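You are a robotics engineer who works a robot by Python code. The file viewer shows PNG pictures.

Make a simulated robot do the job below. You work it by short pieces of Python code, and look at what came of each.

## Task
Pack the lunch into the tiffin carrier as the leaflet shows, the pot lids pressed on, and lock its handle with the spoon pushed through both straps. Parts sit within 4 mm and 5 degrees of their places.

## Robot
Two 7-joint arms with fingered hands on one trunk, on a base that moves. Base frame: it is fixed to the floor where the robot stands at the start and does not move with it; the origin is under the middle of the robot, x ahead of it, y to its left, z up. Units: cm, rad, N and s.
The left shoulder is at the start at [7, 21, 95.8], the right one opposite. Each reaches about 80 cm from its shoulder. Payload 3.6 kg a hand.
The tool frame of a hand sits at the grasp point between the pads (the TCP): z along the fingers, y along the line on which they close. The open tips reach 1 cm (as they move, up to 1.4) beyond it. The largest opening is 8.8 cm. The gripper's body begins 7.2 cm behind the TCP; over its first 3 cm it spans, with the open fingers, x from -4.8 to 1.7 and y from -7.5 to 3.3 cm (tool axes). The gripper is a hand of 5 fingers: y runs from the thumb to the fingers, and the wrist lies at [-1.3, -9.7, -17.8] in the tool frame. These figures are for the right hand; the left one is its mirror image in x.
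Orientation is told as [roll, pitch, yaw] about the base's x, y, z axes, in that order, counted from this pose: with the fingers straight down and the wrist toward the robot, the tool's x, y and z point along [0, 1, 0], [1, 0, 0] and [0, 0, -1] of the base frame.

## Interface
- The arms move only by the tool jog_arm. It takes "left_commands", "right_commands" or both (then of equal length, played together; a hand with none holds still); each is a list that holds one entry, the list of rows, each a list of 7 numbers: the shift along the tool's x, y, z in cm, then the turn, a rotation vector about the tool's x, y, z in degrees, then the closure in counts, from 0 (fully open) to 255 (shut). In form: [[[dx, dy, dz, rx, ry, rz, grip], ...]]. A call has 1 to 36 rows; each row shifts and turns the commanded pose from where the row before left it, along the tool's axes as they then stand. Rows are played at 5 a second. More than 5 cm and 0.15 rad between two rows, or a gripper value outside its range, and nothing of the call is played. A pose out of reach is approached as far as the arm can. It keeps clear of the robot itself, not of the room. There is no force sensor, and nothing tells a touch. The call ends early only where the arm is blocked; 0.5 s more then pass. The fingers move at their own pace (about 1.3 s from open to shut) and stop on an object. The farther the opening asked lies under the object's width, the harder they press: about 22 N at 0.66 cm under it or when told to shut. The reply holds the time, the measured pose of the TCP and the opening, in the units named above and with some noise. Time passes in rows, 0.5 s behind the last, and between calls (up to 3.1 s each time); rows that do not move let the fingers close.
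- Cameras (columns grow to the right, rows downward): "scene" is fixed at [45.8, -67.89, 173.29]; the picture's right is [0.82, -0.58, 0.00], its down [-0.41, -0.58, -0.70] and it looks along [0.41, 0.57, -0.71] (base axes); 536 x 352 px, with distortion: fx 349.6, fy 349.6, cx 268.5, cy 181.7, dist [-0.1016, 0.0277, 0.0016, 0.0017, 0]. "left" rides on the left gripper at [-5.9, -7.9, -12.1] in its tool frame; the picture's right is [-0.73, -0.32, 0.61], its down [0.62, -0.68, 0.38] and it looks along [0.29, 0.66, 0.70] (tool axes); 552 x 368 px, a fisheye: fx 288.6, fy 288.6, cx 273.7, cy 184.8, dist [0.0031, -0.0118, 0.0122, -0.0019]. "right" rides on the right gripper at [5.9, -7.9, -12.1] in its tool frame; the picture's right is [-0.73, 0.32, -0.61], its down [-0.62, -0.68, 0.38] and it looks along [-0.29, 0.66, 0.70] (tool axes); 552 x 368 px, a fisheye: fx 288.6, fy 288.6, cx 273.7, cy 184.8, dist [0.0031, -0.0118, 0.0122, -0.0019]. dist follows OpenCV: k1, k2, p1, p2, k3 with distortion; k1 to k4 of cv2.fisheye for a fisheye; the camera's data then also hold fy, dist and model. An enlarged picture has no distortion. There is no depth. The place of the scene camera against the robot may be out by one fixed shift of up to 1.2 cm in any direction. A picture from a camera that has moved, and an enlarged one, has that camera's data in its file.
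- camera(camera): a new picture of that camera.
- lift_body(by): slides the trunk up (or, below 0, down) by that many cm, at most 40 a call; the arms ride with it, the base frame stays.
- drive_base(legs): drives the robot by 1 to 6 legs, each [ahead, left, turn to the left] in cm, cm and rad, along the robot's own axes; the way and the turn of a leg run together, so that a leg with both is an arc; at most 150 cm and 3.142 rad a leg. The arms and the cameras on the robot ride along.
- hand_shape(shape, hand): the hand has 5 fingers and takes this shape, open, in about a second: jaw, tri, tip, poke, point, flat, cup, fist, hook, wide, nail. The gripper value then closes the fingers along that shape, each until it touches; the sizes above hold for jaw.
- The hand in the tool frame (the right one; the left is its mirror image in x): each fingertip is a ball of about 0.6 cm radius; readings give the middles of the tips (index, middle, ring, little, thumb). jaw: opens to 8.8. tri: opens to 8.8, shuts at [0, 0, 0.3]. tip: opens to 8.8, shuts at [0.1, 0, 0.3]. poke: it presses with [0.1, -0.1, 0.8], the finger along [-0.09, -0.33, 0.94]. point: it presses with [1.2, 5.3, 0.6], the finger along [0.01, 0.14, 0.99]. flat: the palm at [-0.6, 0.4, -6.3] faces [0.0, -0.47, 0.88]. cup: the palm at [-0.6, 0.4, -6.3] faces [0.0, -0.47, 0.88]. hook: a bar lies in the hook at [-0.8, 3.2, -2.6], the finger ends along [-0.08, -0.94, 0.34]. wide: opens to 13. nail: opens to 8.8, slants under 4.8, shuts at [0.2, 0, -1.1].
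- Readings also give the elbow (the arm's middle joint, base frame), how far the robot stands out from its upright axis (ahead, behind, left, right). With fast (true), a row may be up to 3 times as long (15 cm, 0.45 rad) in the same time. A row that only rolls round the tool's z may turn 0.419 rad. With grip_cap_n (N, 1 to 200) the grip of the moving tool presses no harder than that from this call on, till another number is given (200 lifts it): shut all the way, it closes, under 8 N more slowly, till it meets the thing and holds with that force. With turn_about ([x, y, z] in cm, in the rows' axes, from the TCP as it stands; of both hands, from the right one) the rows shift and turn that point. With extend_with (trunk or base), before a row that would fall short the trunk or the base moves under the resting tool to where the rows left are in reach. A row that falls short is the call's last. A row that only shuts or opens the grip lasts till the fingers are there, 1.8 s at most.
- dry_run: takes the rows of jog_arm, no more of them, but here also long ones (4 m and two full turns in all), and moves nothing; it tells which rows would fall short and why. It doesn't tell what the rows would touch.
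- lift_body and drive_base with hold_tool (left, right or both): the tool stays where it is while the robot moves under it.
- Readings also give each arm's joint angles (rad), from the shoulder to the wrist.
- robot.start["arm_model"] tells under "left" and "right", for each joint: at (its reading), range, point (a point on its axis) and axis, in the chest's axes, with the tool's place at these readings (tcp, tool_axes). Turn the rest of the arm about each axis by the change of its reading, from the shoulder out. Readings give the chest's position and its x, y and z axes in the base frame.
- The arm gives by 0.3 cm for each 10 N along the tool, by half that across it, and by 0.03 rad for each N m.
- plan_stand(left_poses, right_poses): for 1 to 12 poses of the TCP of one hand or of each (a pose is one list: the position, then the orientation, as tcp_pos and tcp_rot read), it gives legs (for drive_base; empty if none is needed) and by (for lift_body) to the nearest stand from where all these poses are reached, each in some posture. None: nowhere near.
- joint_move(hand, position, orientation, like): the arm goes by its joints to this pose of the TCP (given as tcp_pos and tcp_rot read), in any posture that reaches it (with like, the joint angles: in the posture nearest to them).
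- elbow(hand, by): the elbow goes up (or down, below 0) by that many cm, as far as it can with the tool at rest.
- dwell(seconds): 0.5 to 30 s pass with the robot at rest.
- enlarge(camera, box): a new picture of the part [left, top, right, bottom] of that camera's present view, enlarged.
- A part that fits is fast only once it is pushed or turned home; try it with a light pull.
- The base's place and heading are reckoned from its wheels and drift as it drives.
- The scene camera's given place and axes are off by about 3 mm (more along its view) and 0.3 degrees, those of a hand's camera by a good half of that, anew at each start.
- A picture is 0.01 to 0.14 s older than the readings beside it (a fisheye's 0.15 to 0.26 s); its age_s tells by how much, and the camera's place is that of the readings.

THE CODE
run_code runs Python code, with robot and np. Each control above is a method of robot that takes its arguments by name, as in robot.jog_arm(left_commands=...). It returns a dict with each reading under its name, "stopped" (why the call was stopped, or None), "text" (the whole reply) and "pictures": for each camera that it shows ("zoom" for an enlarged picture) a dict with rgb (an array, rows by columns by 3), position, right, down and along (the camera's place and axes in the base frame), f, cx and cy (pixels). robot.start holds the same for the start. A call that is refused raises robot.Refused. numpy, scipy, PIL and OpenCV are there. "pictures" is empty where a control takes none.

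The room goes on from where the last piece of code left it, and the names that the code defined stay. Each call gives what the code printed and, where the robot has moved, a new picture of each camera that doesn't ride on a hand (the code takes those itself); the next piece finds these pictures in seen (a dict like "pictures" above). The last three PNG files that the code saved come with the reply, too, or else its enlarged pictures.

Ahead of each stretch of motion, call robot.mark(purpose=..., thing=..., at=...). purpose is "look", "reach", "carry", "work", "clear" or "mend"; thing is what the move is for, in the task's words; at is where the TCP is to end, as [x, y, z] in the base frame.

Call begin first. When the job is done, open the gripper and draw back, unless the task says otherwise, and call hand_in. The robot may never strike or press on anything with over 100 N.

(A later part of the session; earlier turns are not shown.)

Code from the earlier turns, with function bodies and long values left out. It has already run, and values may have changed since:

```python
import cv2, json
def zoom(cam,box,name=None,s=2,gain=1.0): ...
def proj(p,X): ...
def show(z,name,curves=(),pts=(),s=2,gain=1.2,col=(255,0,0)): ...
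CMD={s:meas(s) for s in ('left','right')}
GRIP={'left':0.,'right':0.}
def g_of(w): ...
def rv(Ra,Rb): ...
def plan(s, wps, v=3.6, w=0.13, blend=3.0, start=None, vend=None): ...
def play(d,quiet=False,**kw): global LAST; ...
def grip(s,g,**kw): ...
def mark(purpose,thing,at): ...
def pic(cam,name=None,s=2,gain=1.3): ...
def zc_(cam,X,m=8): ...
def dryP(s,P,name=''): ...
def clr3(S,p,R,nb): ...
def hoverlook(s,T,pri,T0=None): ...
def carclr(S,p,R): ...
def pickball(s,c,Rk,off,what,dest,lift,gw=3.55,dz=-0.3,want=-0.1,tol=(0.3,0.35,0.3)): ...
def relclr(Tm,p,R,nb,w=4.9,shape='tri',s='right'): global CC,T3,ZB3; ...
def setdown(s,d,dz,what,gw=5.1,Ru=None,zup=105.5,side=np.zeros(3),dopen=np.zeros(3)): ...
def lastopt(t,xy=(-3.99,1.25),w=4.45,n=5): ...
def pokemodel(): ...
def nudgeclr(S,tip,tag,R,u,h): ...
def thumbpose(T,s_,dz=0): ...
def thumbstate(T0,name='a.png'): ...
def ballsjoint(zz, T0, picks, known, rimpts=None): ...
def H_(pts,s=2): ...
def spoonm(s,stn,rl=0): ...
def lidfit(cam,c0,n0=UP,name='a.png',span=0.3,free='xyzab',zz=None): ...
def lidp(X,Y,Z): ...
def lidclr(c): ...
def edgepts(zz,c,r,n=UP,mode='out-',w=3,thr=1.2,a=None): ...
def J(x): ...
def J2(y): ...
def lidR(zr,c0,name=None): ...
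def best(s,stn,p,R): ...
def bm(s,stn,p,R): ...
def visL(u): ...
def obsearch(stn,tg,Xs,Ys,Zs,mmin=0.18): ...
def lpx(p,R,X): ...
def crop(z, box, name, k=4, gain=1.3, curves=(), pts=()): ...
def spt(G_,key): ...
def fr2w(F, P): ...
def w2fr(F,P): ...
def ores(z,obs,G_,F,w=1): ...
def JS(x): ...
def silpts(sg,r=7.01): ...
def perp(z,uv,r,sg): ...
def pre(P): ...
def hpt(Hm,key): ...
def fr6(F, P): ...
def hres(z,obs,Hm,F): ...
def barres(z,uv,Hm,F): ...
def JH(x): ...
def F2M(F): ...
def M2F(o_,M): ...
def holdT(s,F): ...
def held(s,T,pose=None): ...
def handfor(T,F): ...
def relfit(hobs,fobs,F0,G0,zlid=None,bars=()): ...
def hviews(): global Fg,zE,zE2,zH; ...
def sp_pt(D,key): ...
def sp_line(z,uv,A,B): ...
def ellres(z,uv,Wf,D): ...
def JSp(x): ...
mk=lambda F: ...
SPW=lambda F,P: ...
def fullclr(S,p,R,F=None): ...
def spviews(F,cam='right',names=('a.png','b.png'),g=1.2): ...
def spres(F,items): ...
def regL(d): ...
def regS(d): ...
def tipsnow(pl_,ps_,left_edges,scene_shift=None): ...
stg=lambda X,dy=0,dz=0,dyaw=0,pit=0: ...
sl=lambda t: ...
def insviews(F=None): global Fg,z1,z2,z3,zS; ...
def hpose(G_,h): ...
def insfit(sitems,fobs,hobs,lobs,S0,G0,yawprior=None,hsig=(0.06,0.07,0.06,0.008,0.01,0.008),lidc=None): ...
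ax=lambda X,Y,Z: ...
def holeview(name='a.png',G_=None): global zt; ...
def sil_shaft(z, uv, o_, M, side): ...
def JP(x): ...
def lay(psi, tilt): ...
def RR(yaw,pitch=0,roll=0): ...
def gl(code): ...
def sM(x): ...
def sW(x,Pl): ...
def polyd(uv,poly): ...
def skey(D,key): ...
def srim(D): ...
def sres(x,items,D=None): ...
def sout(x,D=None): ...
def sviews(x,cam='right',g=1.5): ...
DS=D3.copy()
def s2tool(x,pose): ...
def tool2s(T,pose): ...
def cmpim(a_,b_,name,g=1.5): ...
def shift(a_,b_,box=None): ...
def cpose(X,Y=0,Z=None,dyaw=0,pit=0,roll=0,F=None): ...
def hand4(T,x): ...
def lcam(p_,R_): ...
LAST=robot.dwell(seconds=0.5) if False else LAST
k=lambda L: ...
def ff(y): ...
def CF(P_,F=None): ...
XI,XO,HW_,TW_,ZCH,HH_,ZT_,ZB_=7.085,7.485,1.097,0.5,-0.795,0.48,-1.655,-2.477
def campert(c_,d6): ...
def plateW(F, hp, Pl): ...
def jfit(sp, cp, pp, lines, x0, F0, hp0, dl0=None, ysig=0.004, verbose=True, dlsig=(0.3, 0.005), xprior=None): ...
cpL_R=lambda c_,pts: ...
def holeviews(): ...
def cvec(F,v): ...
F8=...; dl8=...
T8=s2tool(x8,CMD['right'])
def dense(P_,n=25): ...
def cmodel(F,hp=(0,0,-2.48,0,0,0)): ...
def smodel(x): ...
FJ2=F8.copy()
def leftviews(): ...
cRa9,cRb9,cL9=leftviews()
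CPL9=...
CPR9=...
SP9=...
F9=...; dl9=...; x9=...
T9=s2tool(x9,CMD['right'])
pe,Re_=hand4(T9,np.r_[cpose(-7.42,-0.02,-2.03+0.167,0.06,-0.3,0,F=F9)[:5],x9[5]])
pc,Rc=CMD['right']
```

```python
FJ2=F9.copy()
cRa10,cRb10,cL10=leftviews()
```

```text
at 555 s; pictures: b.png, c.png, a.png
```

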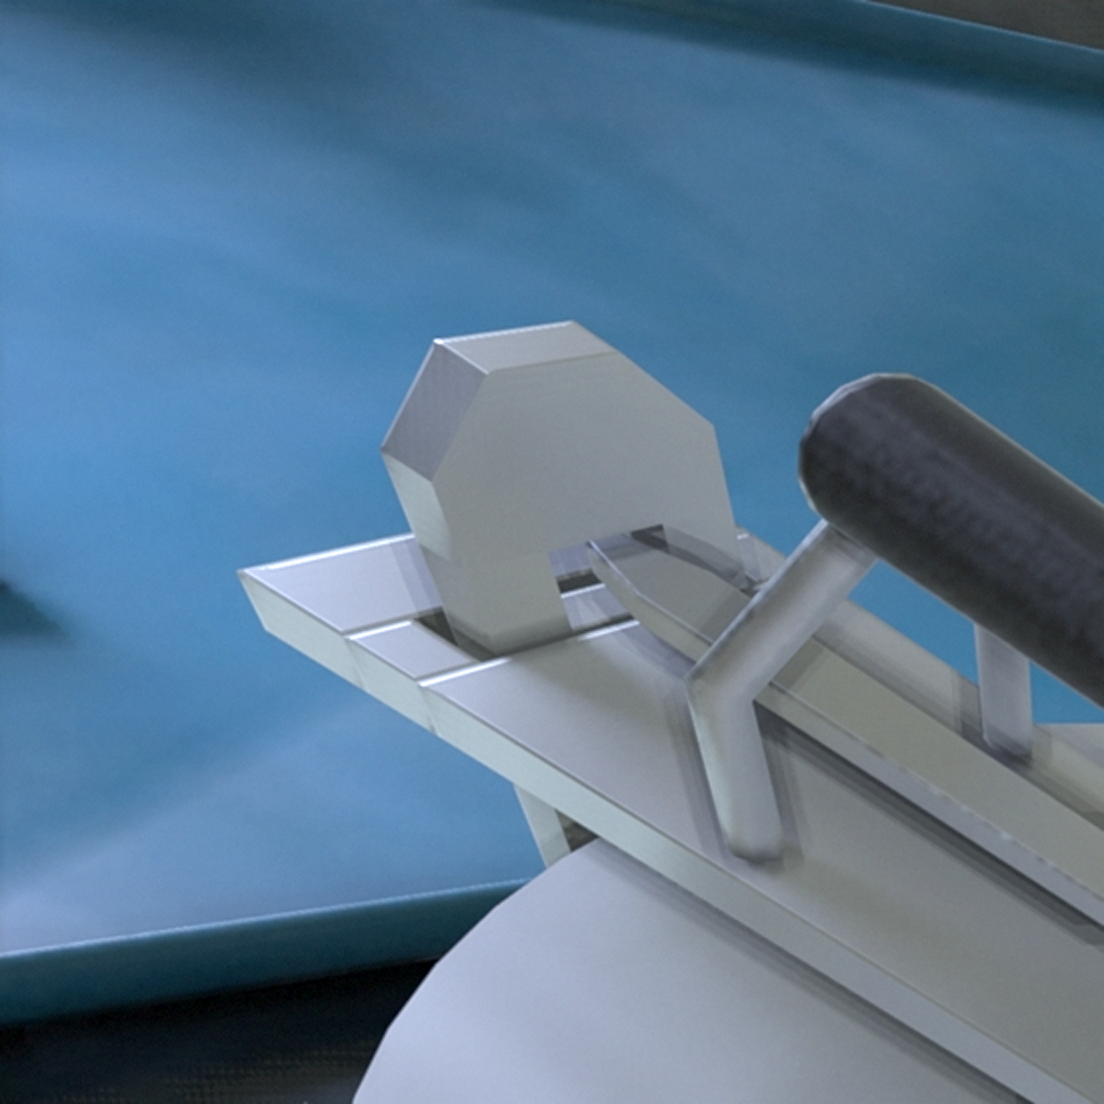

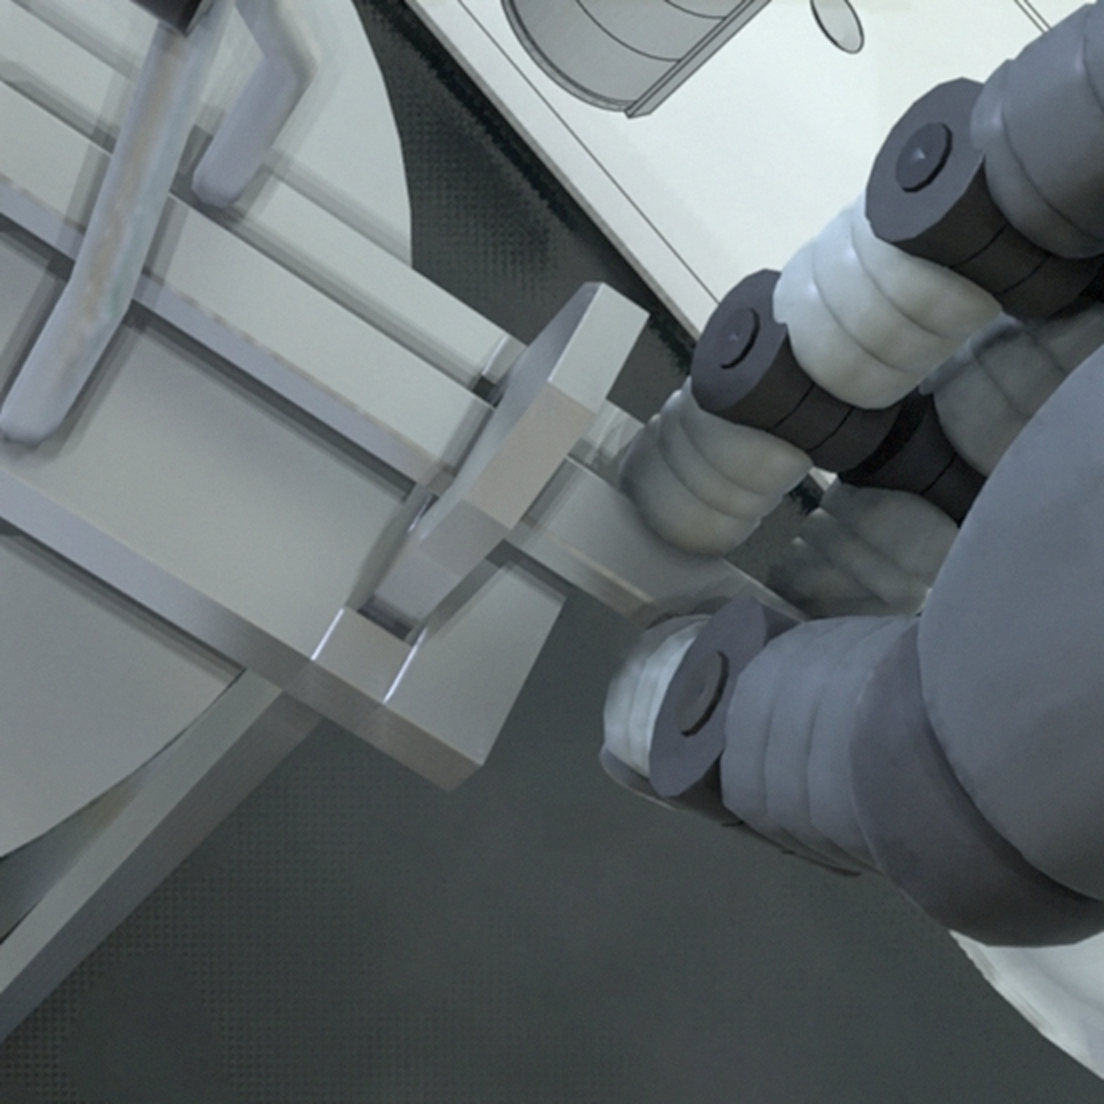

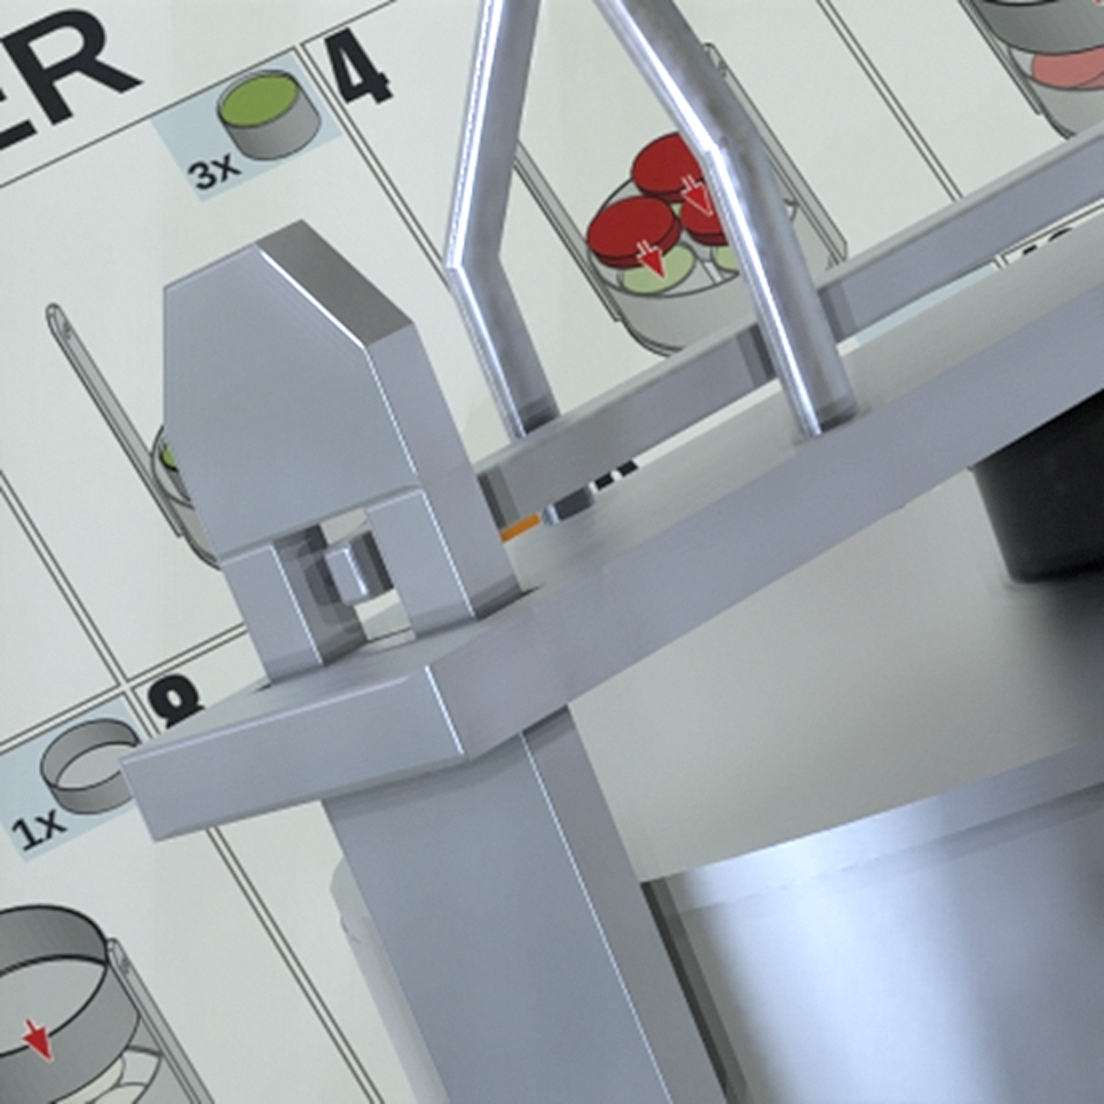

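```python
zLf=zoom('scene',[274,116,310,152],'a.png',gain=1.3)
print(zLf['rgb'].shape,zLf['f'])
zl=pic('left','b.png'); zr=pic('right','c.png')
```

```text
(351, 536, 3) 3373.8
at 555 s; pictures: a.png, b.png, c.png
```

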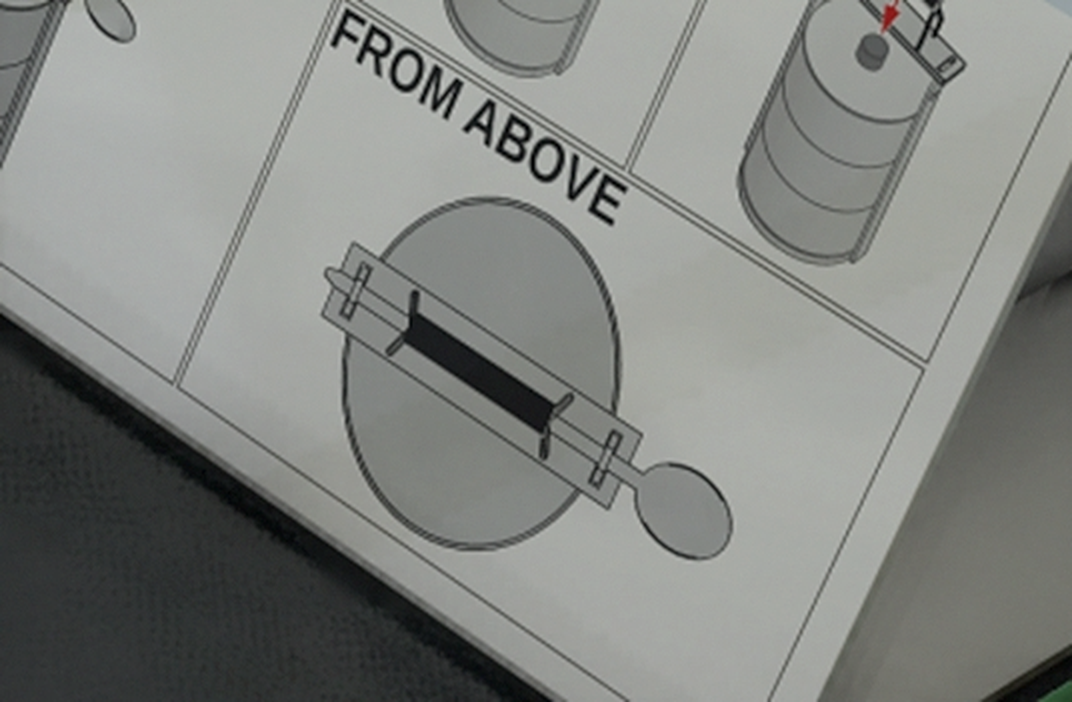

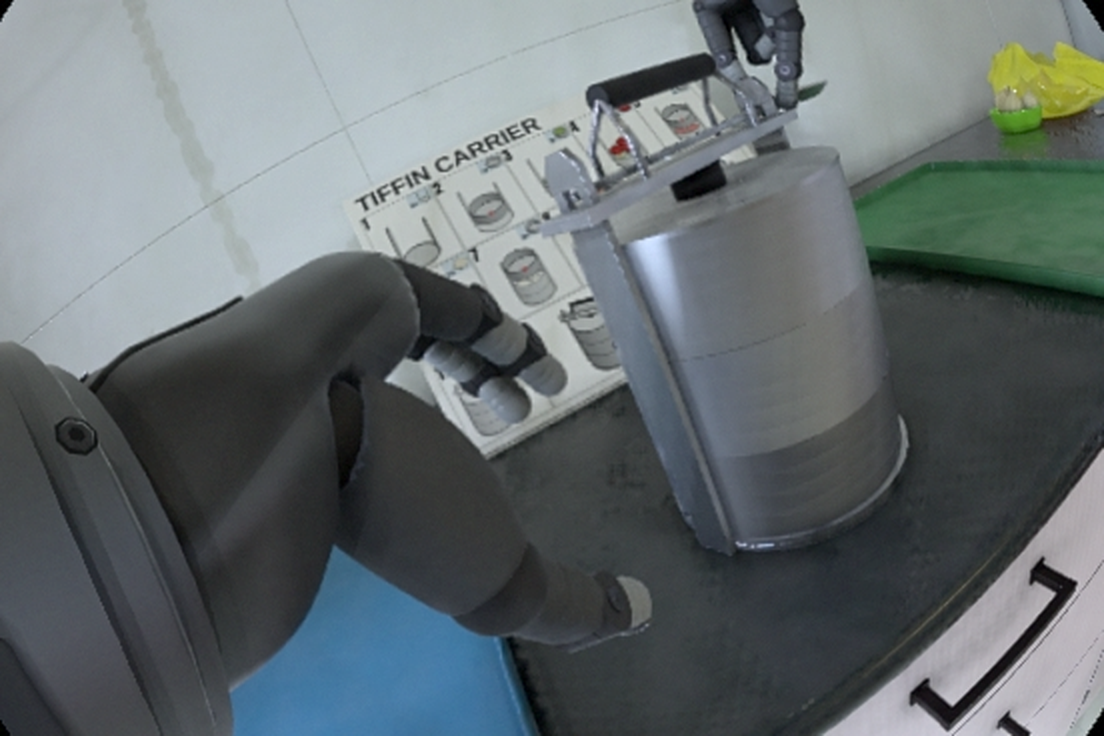

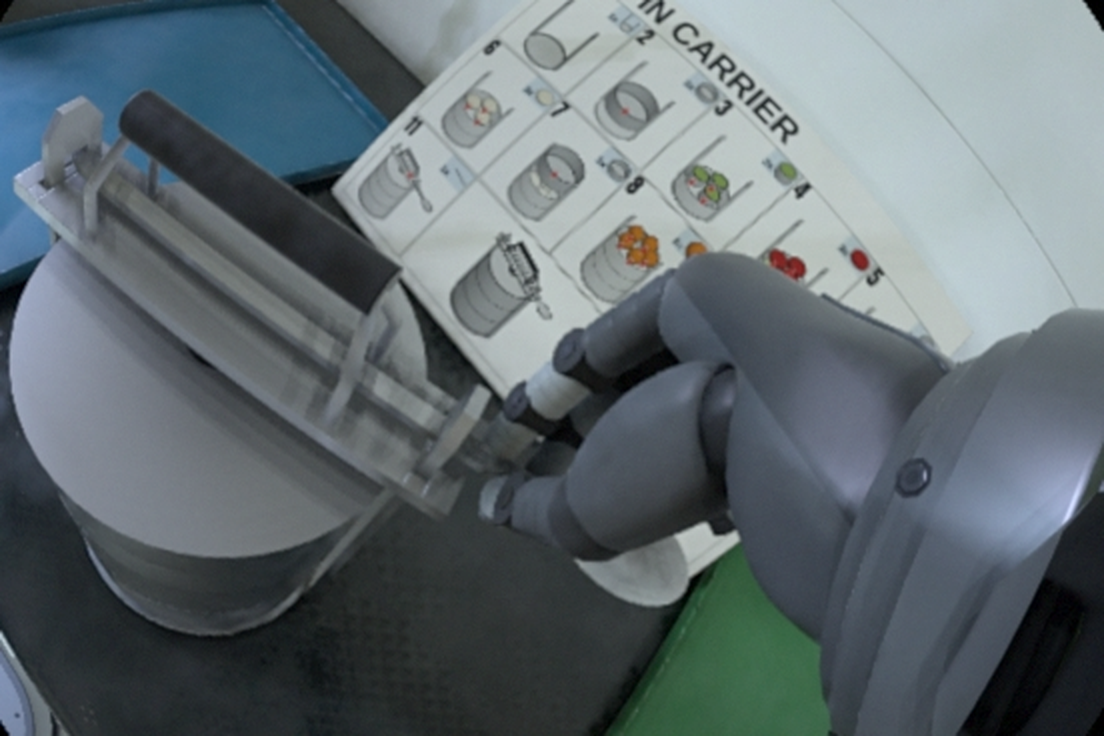

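```python
mark('clear','spoon',CMD['right'][0])
grip('right',g_of(2.4))
print(LAST['right_fingertips'])
```

```text
t 557.0 stopped None chest [34.48, 42.13, 122.46]
  right [91.73, 17.48, 104.56] [8.1, -4.1, 25.6] w 2.34 q [1.71, 1.28, -1.78, 1.8, 1.59, -0.76, 0.22] elb [58.11, -4.83, 123.44]
  lag [-0.04 -0.21  0.01] [ 0.33 -0.03  0.07]
[[0.67, 1.83, 0.37], [-0.67, 1.79, 0.47], [-2.06, -0.58, -4.73], [-3.11, -0.65, -5.15], [-0.02, -1.9, 0.31]]
at 557 s; pictures: scene
```

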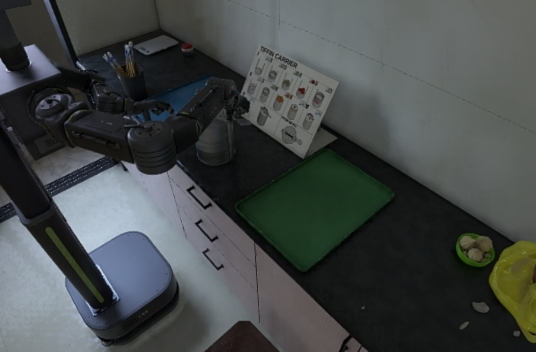

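```python
zR,cRc=zc_('right',CF([[6,-1.8,-3],[7,2.7,0.2],[17.5,0,-2],[14,-3,-3.2]],FJ2),m=3); show(cRc,'c.png',gain=1.5)
zL,cLr=zc_('left',CF([[4,0,1],[4,0,-4],[18,0,-2]]),m=4); show(cLr,'b.png',gain=1.4)
zL,cL11=zc_('left',CF([[-9,-1.7,-3.2],[-9.5,1.7,-3.2],[-7,0,0.3],[0,0,-2]]),m=3); show(cL11,'a.png',gain=1.4)
```

```text
at 557 s; pictures: c.png, b.png, a.png
```

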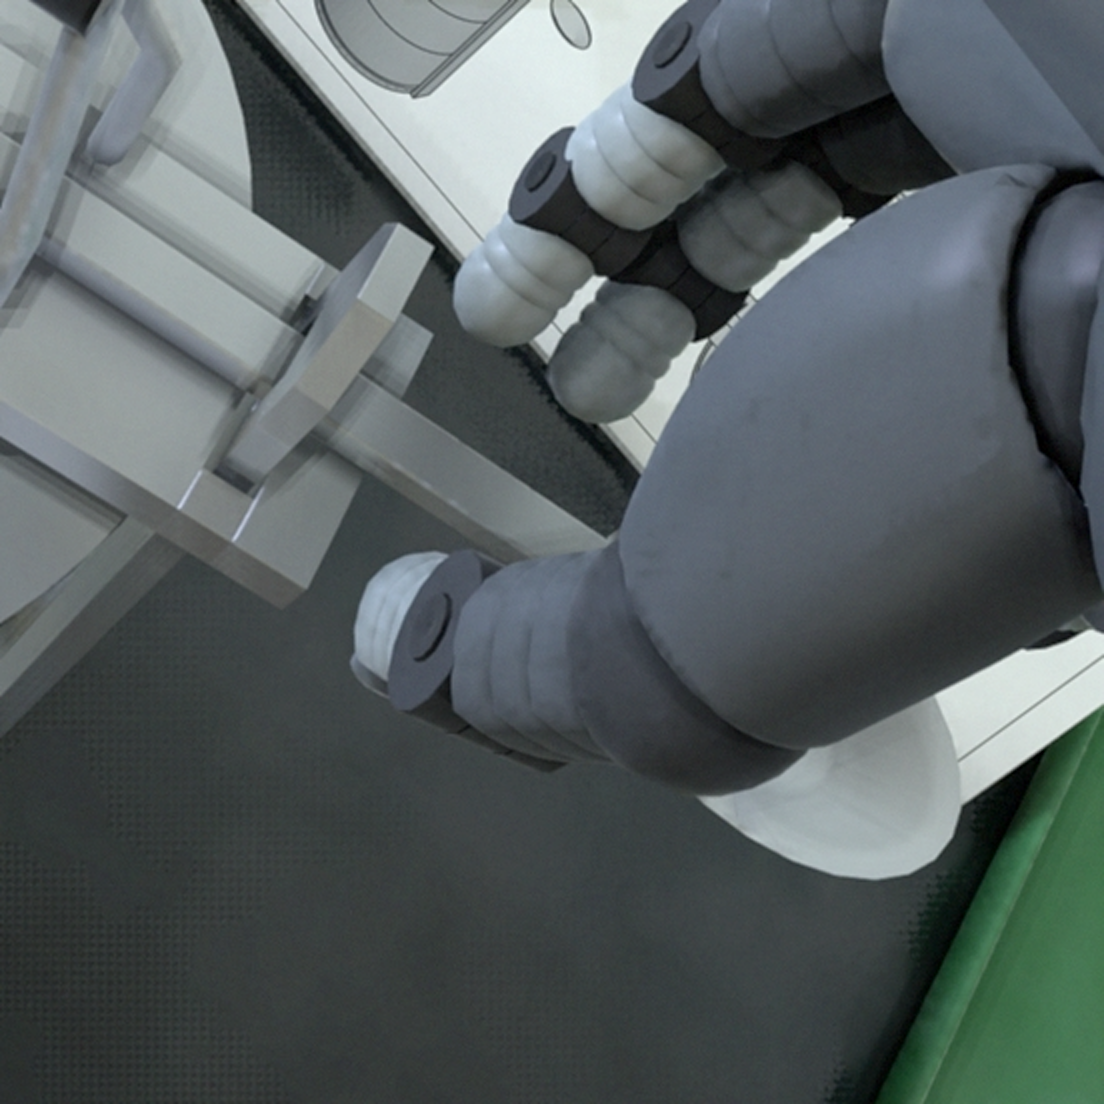

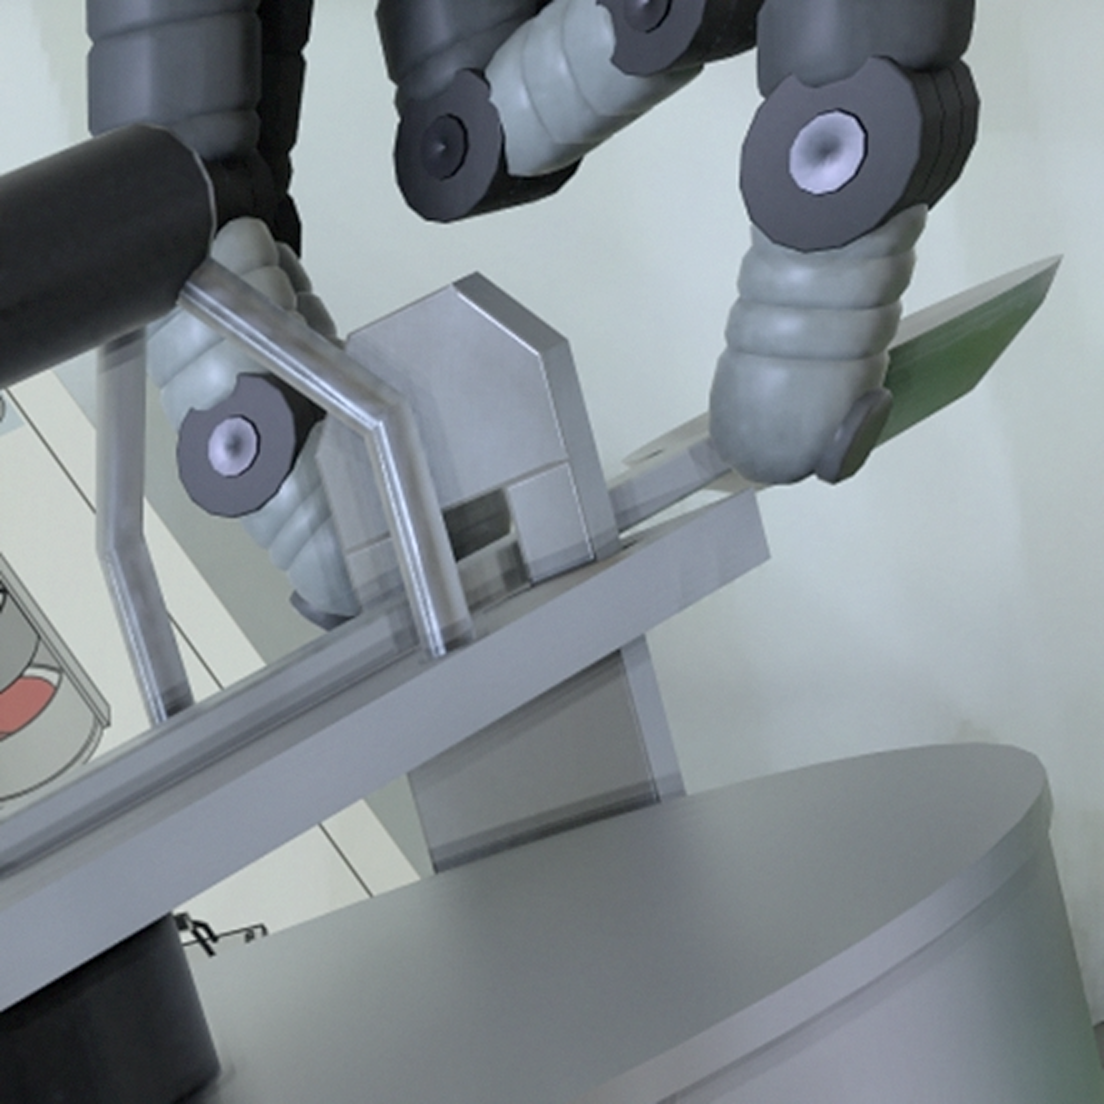

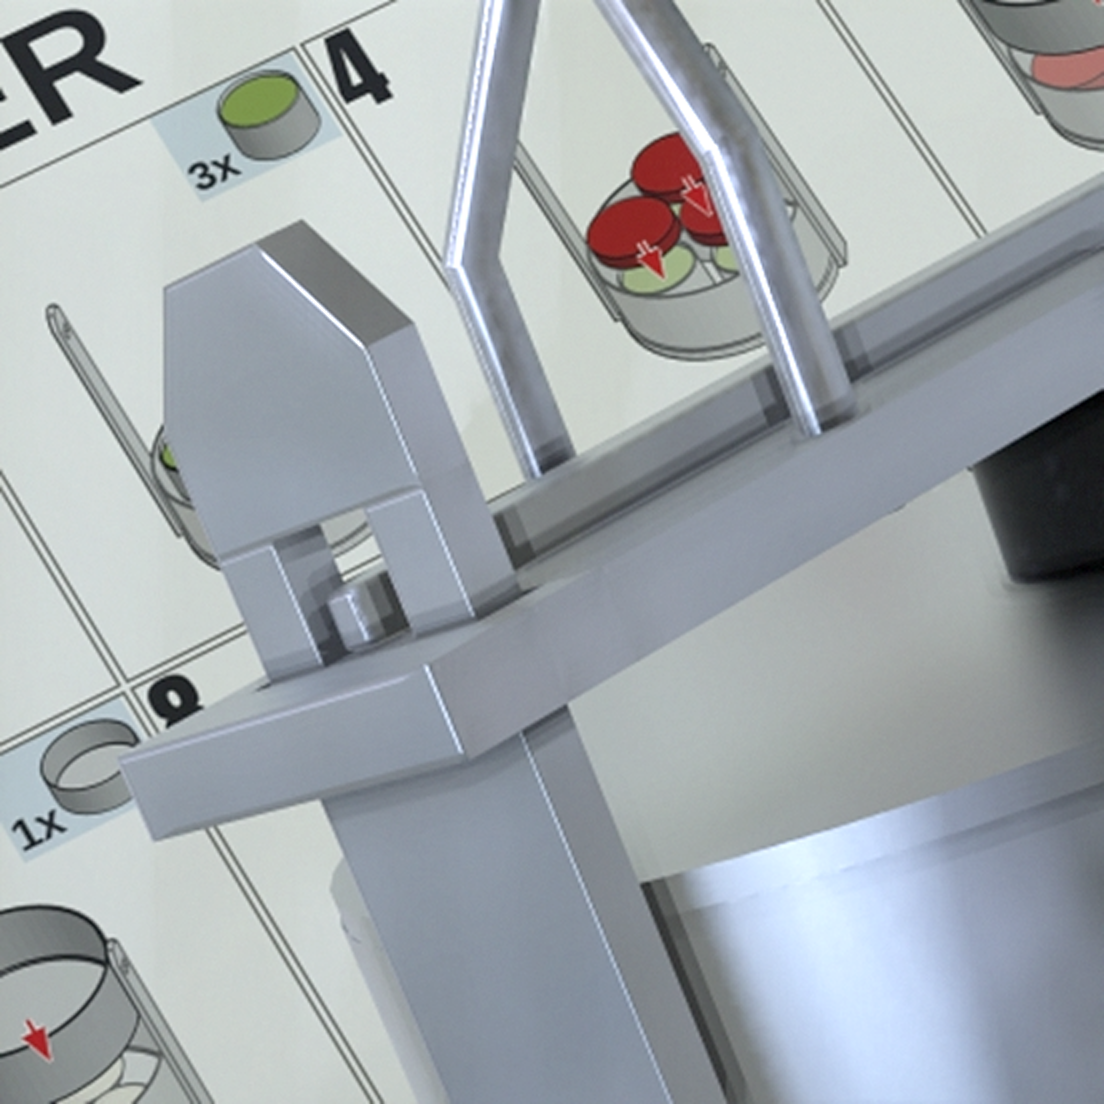

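```python
CPLb=cpL_R(cL11,[((-XO,TW_,0),(163,289),.4),((-XO,-TW_,0),(258,245),.4),((-XI,-TW_,0),(302,220),.4),((-XO,-HW_,ZCH),(366,349),.4),((-XI,-HW_,ZCH),(414,324),.4),((-XO,-HH_,ZT_),(366,510),.4),((-XO,HH_,ZT_),(272,543),.4),((-XO,-HW_,ZT_),(422,488),.3),((-XO,HW_,ZT_),(221,560),.3)])
CPLb+=cpL_R(cLr,[((XI,TW_,0),(347,337),.3),((XI,-TW_,0),(453,284),.4),((XO,-TW_,0),(476,271),.4),((XI,-HW_,ZCH),(541,351),.4),((XO,-HW_,ZCH),(566,338),.4),((XI,-HH_,ZT_),(503,488),.4),((XI,-HW_,ZT_),(569,461),.3)])
CPRb=[('R',cRc,P_,uv,w_) for P_,uv,w_ in [((XI,TW_,0),(395,222),.5),((XO,TW_,0),(435,247),.5),((XI,-TW_,0),(356,299),.5),((XO,-TW_,0),(394,323),.5),((XI,-HW_,ZCH),(296,386),.3),((XO,-HW_,ZCH),(327,412),.3)]]
SPb=[('R',cRc,'e','bt',[(65,177),(300,333),(400,398),(607,540)],.5),('R',cRc,'e','fb',[(400,490),(505,565)],.3),('R',cRc,'b',None,[(697,797),(760,842),(820,870),(875,880),(925,866),(955,830),(961,790),(950,740),(935,697)],.4),
('L',cL11,'p','btT',[(328,599)],.3),('L',cL11,'p','ftT',[(351,592)],.3),('L',cL11,'p','fbT',[(369,645)],.3),('L',cL11,'p','bbT',[(346,651)],.3),('L',cL11,'e','bt',[(495,496),(700,385),(1102,180)],.4),('L',cLr,'e','bt',[(2,820),(200,708),(355,617)],.4),('L',cLr,'b',None,[(1062,255),(622,462)],.3)]
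x0=cpose(-7.4,0,-2.48+0.34,F=F9)
xb,Fb,hpb,dlb=jfit(SPb,CPLb+CPRb,[],[],x0,F9.copy(),np.array([0,0,-2.48,0,0,0.]),dl0=dl9,ysig=0.004,dlsig=(0.15,0.002))
print('junction',w2fr(Fb,sW(xb,[DS[4],0,0])),'end',w2fr(Fb,sW(xb,[DS[5]+DS[6],0,0.03])))
pc,Rc=CMD['right']
for t_ in (0,1,4): print('finger',np.round(np.ravel(w2fr(Fb,(pc+Rc@LAST['right_fingertips'][t_])[None])),2))
show(cRc,'c.png',curves=cmodel(Fb)+smodel(xb),pts=[pc+Rc@LAST['right_fingertips'][t_] for t_ in (0,1,4)],gain=1.4)
crop(zLf,[300,220,750,580],'a.png',k=5,gain=1.4)
```

```text
F [ 87.69  26.27 106.2 ] 25.15 plate [-0.   -0.   -2.48] [-0. -0.  0.] dl [ 0.5  -0.6   0.06] [0.1  0.02 0.61]
tip mid [-7.58 -0.02 -2.23] neck mid [ 9.52  0.04 -2.33] dyaw,pitch,roll [ 0.21  0.32 -0.45] (hole middle Z -2.07)
res [-0.3 -0.4 -0.7  0.2 -0.4  0.4  0.2 -0.2  0.   0.3  0.2  0.1 -0.3 -1.  -0.5 -0.7 -0.1 -0.4 -0.3  0.1 -0.4 -0.3 -0.2 -1.1 -1.2  0.7  1.2  0.2 -1.2  0.4  0.7
  0.6 -0.  -0.6 -0.1  0.3  0.3  0.  -0.  -0.   0.1 -0.6  0.1  0.7 -0.1  0.1  0.1  0.2  0.3 -0.2 -0.6 -0.8 -0.3  0.  -0.3 -0.1  0.2  0.3  0.1 -0.1  0.1  0.
 -0.2  0.8  0.2 -0.4  0.   0.  -0.2 -0.2  0.1 -0.7 -0.   0.2 -0.2 -0.1  0.3 -0.5 -0.1  0.1 -0.1 -0.2 -0.   0.1  0.  -0.1 -0.  -0.   0.  -0.  -0.   0. ]
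junction [[11.099  0.047 -2.171]] end [[16.111  0.065 -2.169]]
finger [ 8.78  1.88 -1.79]
finger [10.09  1.87 -2.08]
finger [ 9.49 -1.83 -2.08]
at 557 s; pictures: c.png, a.png
```

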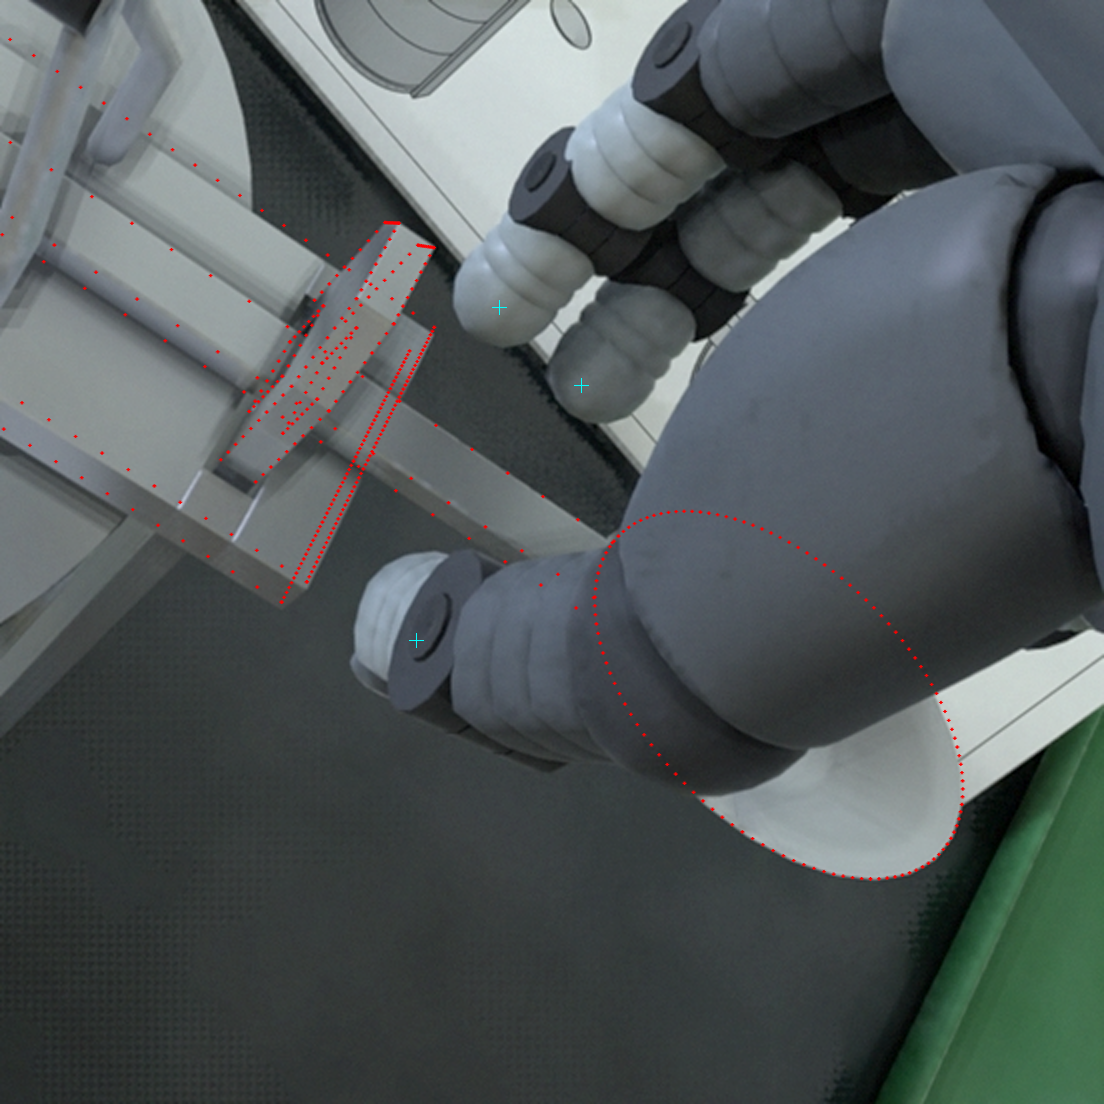

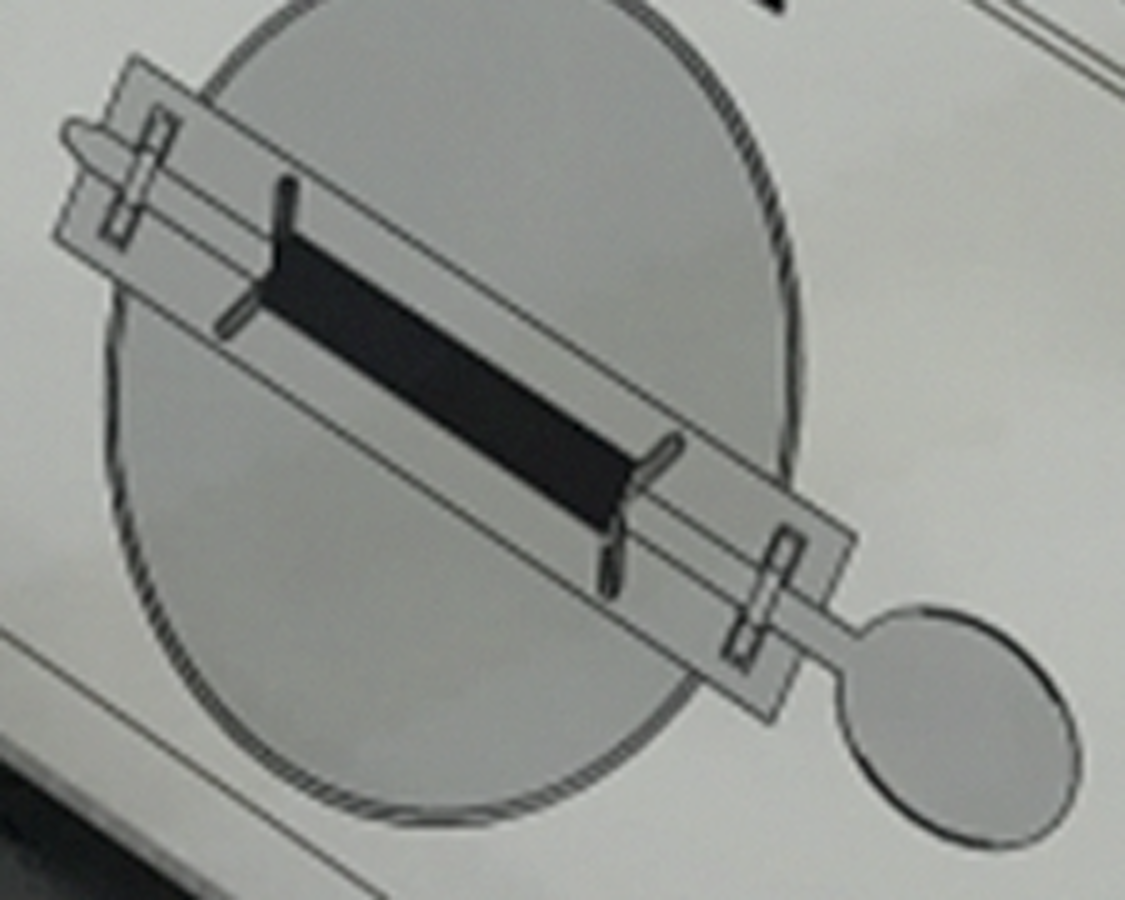

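```python
Hh,_=cv2.findHomography(np.array([(135,55),(55,235),(857,537),(773,723)],float),np.array([(-8.4,1.7),(-8.4,-1.7),(8.4,1.7),(8.4,-1.7)],float))
print(np.round(cv2.perspectiveTransform(np.array([[(141,178),(764,597),(64,127),(860,638),(839,674),(1066,803),(287,182),(678,440)]],float),Hh)[0],2))
pc,Rc=CMD['right']
IDX=np.array([0.6,1.88,0.37])
def tcp_for(Xi,Yi,Zi,F): return np.ravel(CF([Xi,Yi,Zi],F))-Rc@IDX
print(np.ravel(w2fr(Fb,(pc+Rc@IDX)[None])))
wps=[(tcp_for(9.3,1.8,-0.45,Fb),Rc,GRIP['right']),(tcp_for(17.3,0.06,-0.45,Fb),Rc,GRIP['right']),(tcp_for(17.45,0.06,-2.05,Fb),Rc,GRIP['right'])]
P=plan('right',wps,v=1.6,w=0.05,blend=0.7)
for p_,R_,g_ in P: print([np.round(np.ravel(w2fr(Fb,(p_+R_@t_)[None])),2).tolist() for t_ in (IDX,[-0.67,1.79,0.47],[-0.02,-1.9,0.31])])
dryP('right',P,'behind')
```

```text
[[-7.27 -0.03]
 [ 7.26 -0.02]
 [-9.13 -0.04]
 [ 9.24  0.31]
 [ 9.16 -0.39]
 [14.01 -0.05]
 [-4.55  1.33]
 [ 4.53  1.38]]
[ 8.846  1.933 -1.8  ]
[[9.2, 1.83, -0.84], [10.45, 1.77, -1.12], [9.85, -1.93, -1.13]]
[[10.53, 1.53, -0.45], [11.77, 1.47, -0.73], [11.17, -2.23, -0.73]]
[[11.98, 1.22, -0.45], [13.23, 1.15, -0.73], [12.63, -2.55, -0.73]]
[[13.44, 0.9, -0.45], [14.69, 0.84, -0.73], [14.09, -2.87, -0.73]]
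[[14.9, 0.58, -0.45], [16.15, 0.52, -0.73], [15.55, -3.18, -0.73]]
[[16.36, 0.26, -0.45], [17.6, 0.2, -0.73], [17.0, -3.5, -0.73]]
[[17.37, 0.06, -1.2], [18.62, -0.0, -1.48], [18.02, -3.71, -1.49]]
[[17.45, 0.06, -2.05], [18.7, -0.0, -2.33], [18.1, -3.71, -2.33]]
dry behind every row is in reach
at 557 s; pictures: scene
```

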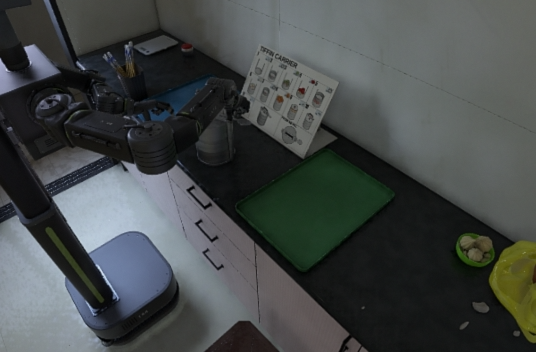

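```python
mark('reach','spoon',P[-1][0])
play({'right':P})
print(LAST['right_fingertips'])
```

```text
t 559.2 stopped None chest [34.48, 42.11, 122.46]
  right [93.78, 8.86, 104.37] [8.1, -4.1, 25.6] w 2.34 q [1.64, 1.33, -1.7, 1.55, 1.85, -0.82, -0.19] elb [56.67, -5.96, 122.86]
  lag [ 0.05 -0.25  0.07] [ 0.33 -0.03  0.07]
[[0.67, 1.83, 0.37], [-0.67, 1.79, 0.47], [-2.06, -0.58, -4.73], [-3.11, -0.65, -5.15], [-0.02, -1.9, 0.31]]
at 559 s; pictures: scene
```

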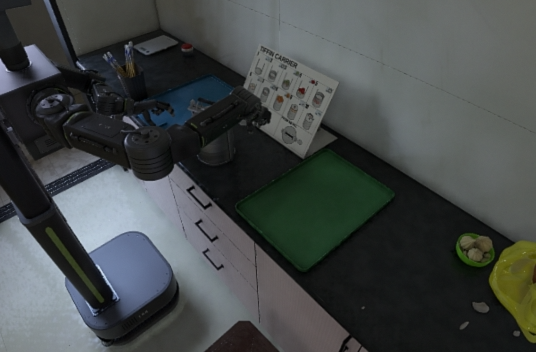

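```python
zR,cRd=zc_('right',CF([[6,-1.8,-3],[7,2.7,0.2],[19,0,-2],[14,-3,-3.2]],FJ2),m=3); show(cRd,'c.png',curves=cmodel(Fb)+smodel(xb),gain=1.5)
zL,cLd=zc_('left',CF([[6,0,1],[6,0,-4],[22,-4,-2]]),m=3); show(cLd,'b.png',gain=1.4)
pc,Rc=CMD['right']
print('index predicted',2*proj(cRd,pc+Rc@IDX),2*proj(campert(cLd,dlb),pc+Rc@IDX),'bowl end',2*proj(campert(cLd,dlb),sW(xb,[23.69,0,0.03])))
zL,cL12=zc_('left',CF([[-9,-1.7,-3.2],[-9.5,1.7,-3.2],[-7,0,0.3],[0,0,-2]]),m=3); show(cL12,'a.png',gain=1.4)
```

```text
index predicted [999.855 901.672] [629.197 439.474] bowl end [583.969 474.16 ]
at 559 s; pictures: c.png, b.png, a.png
```

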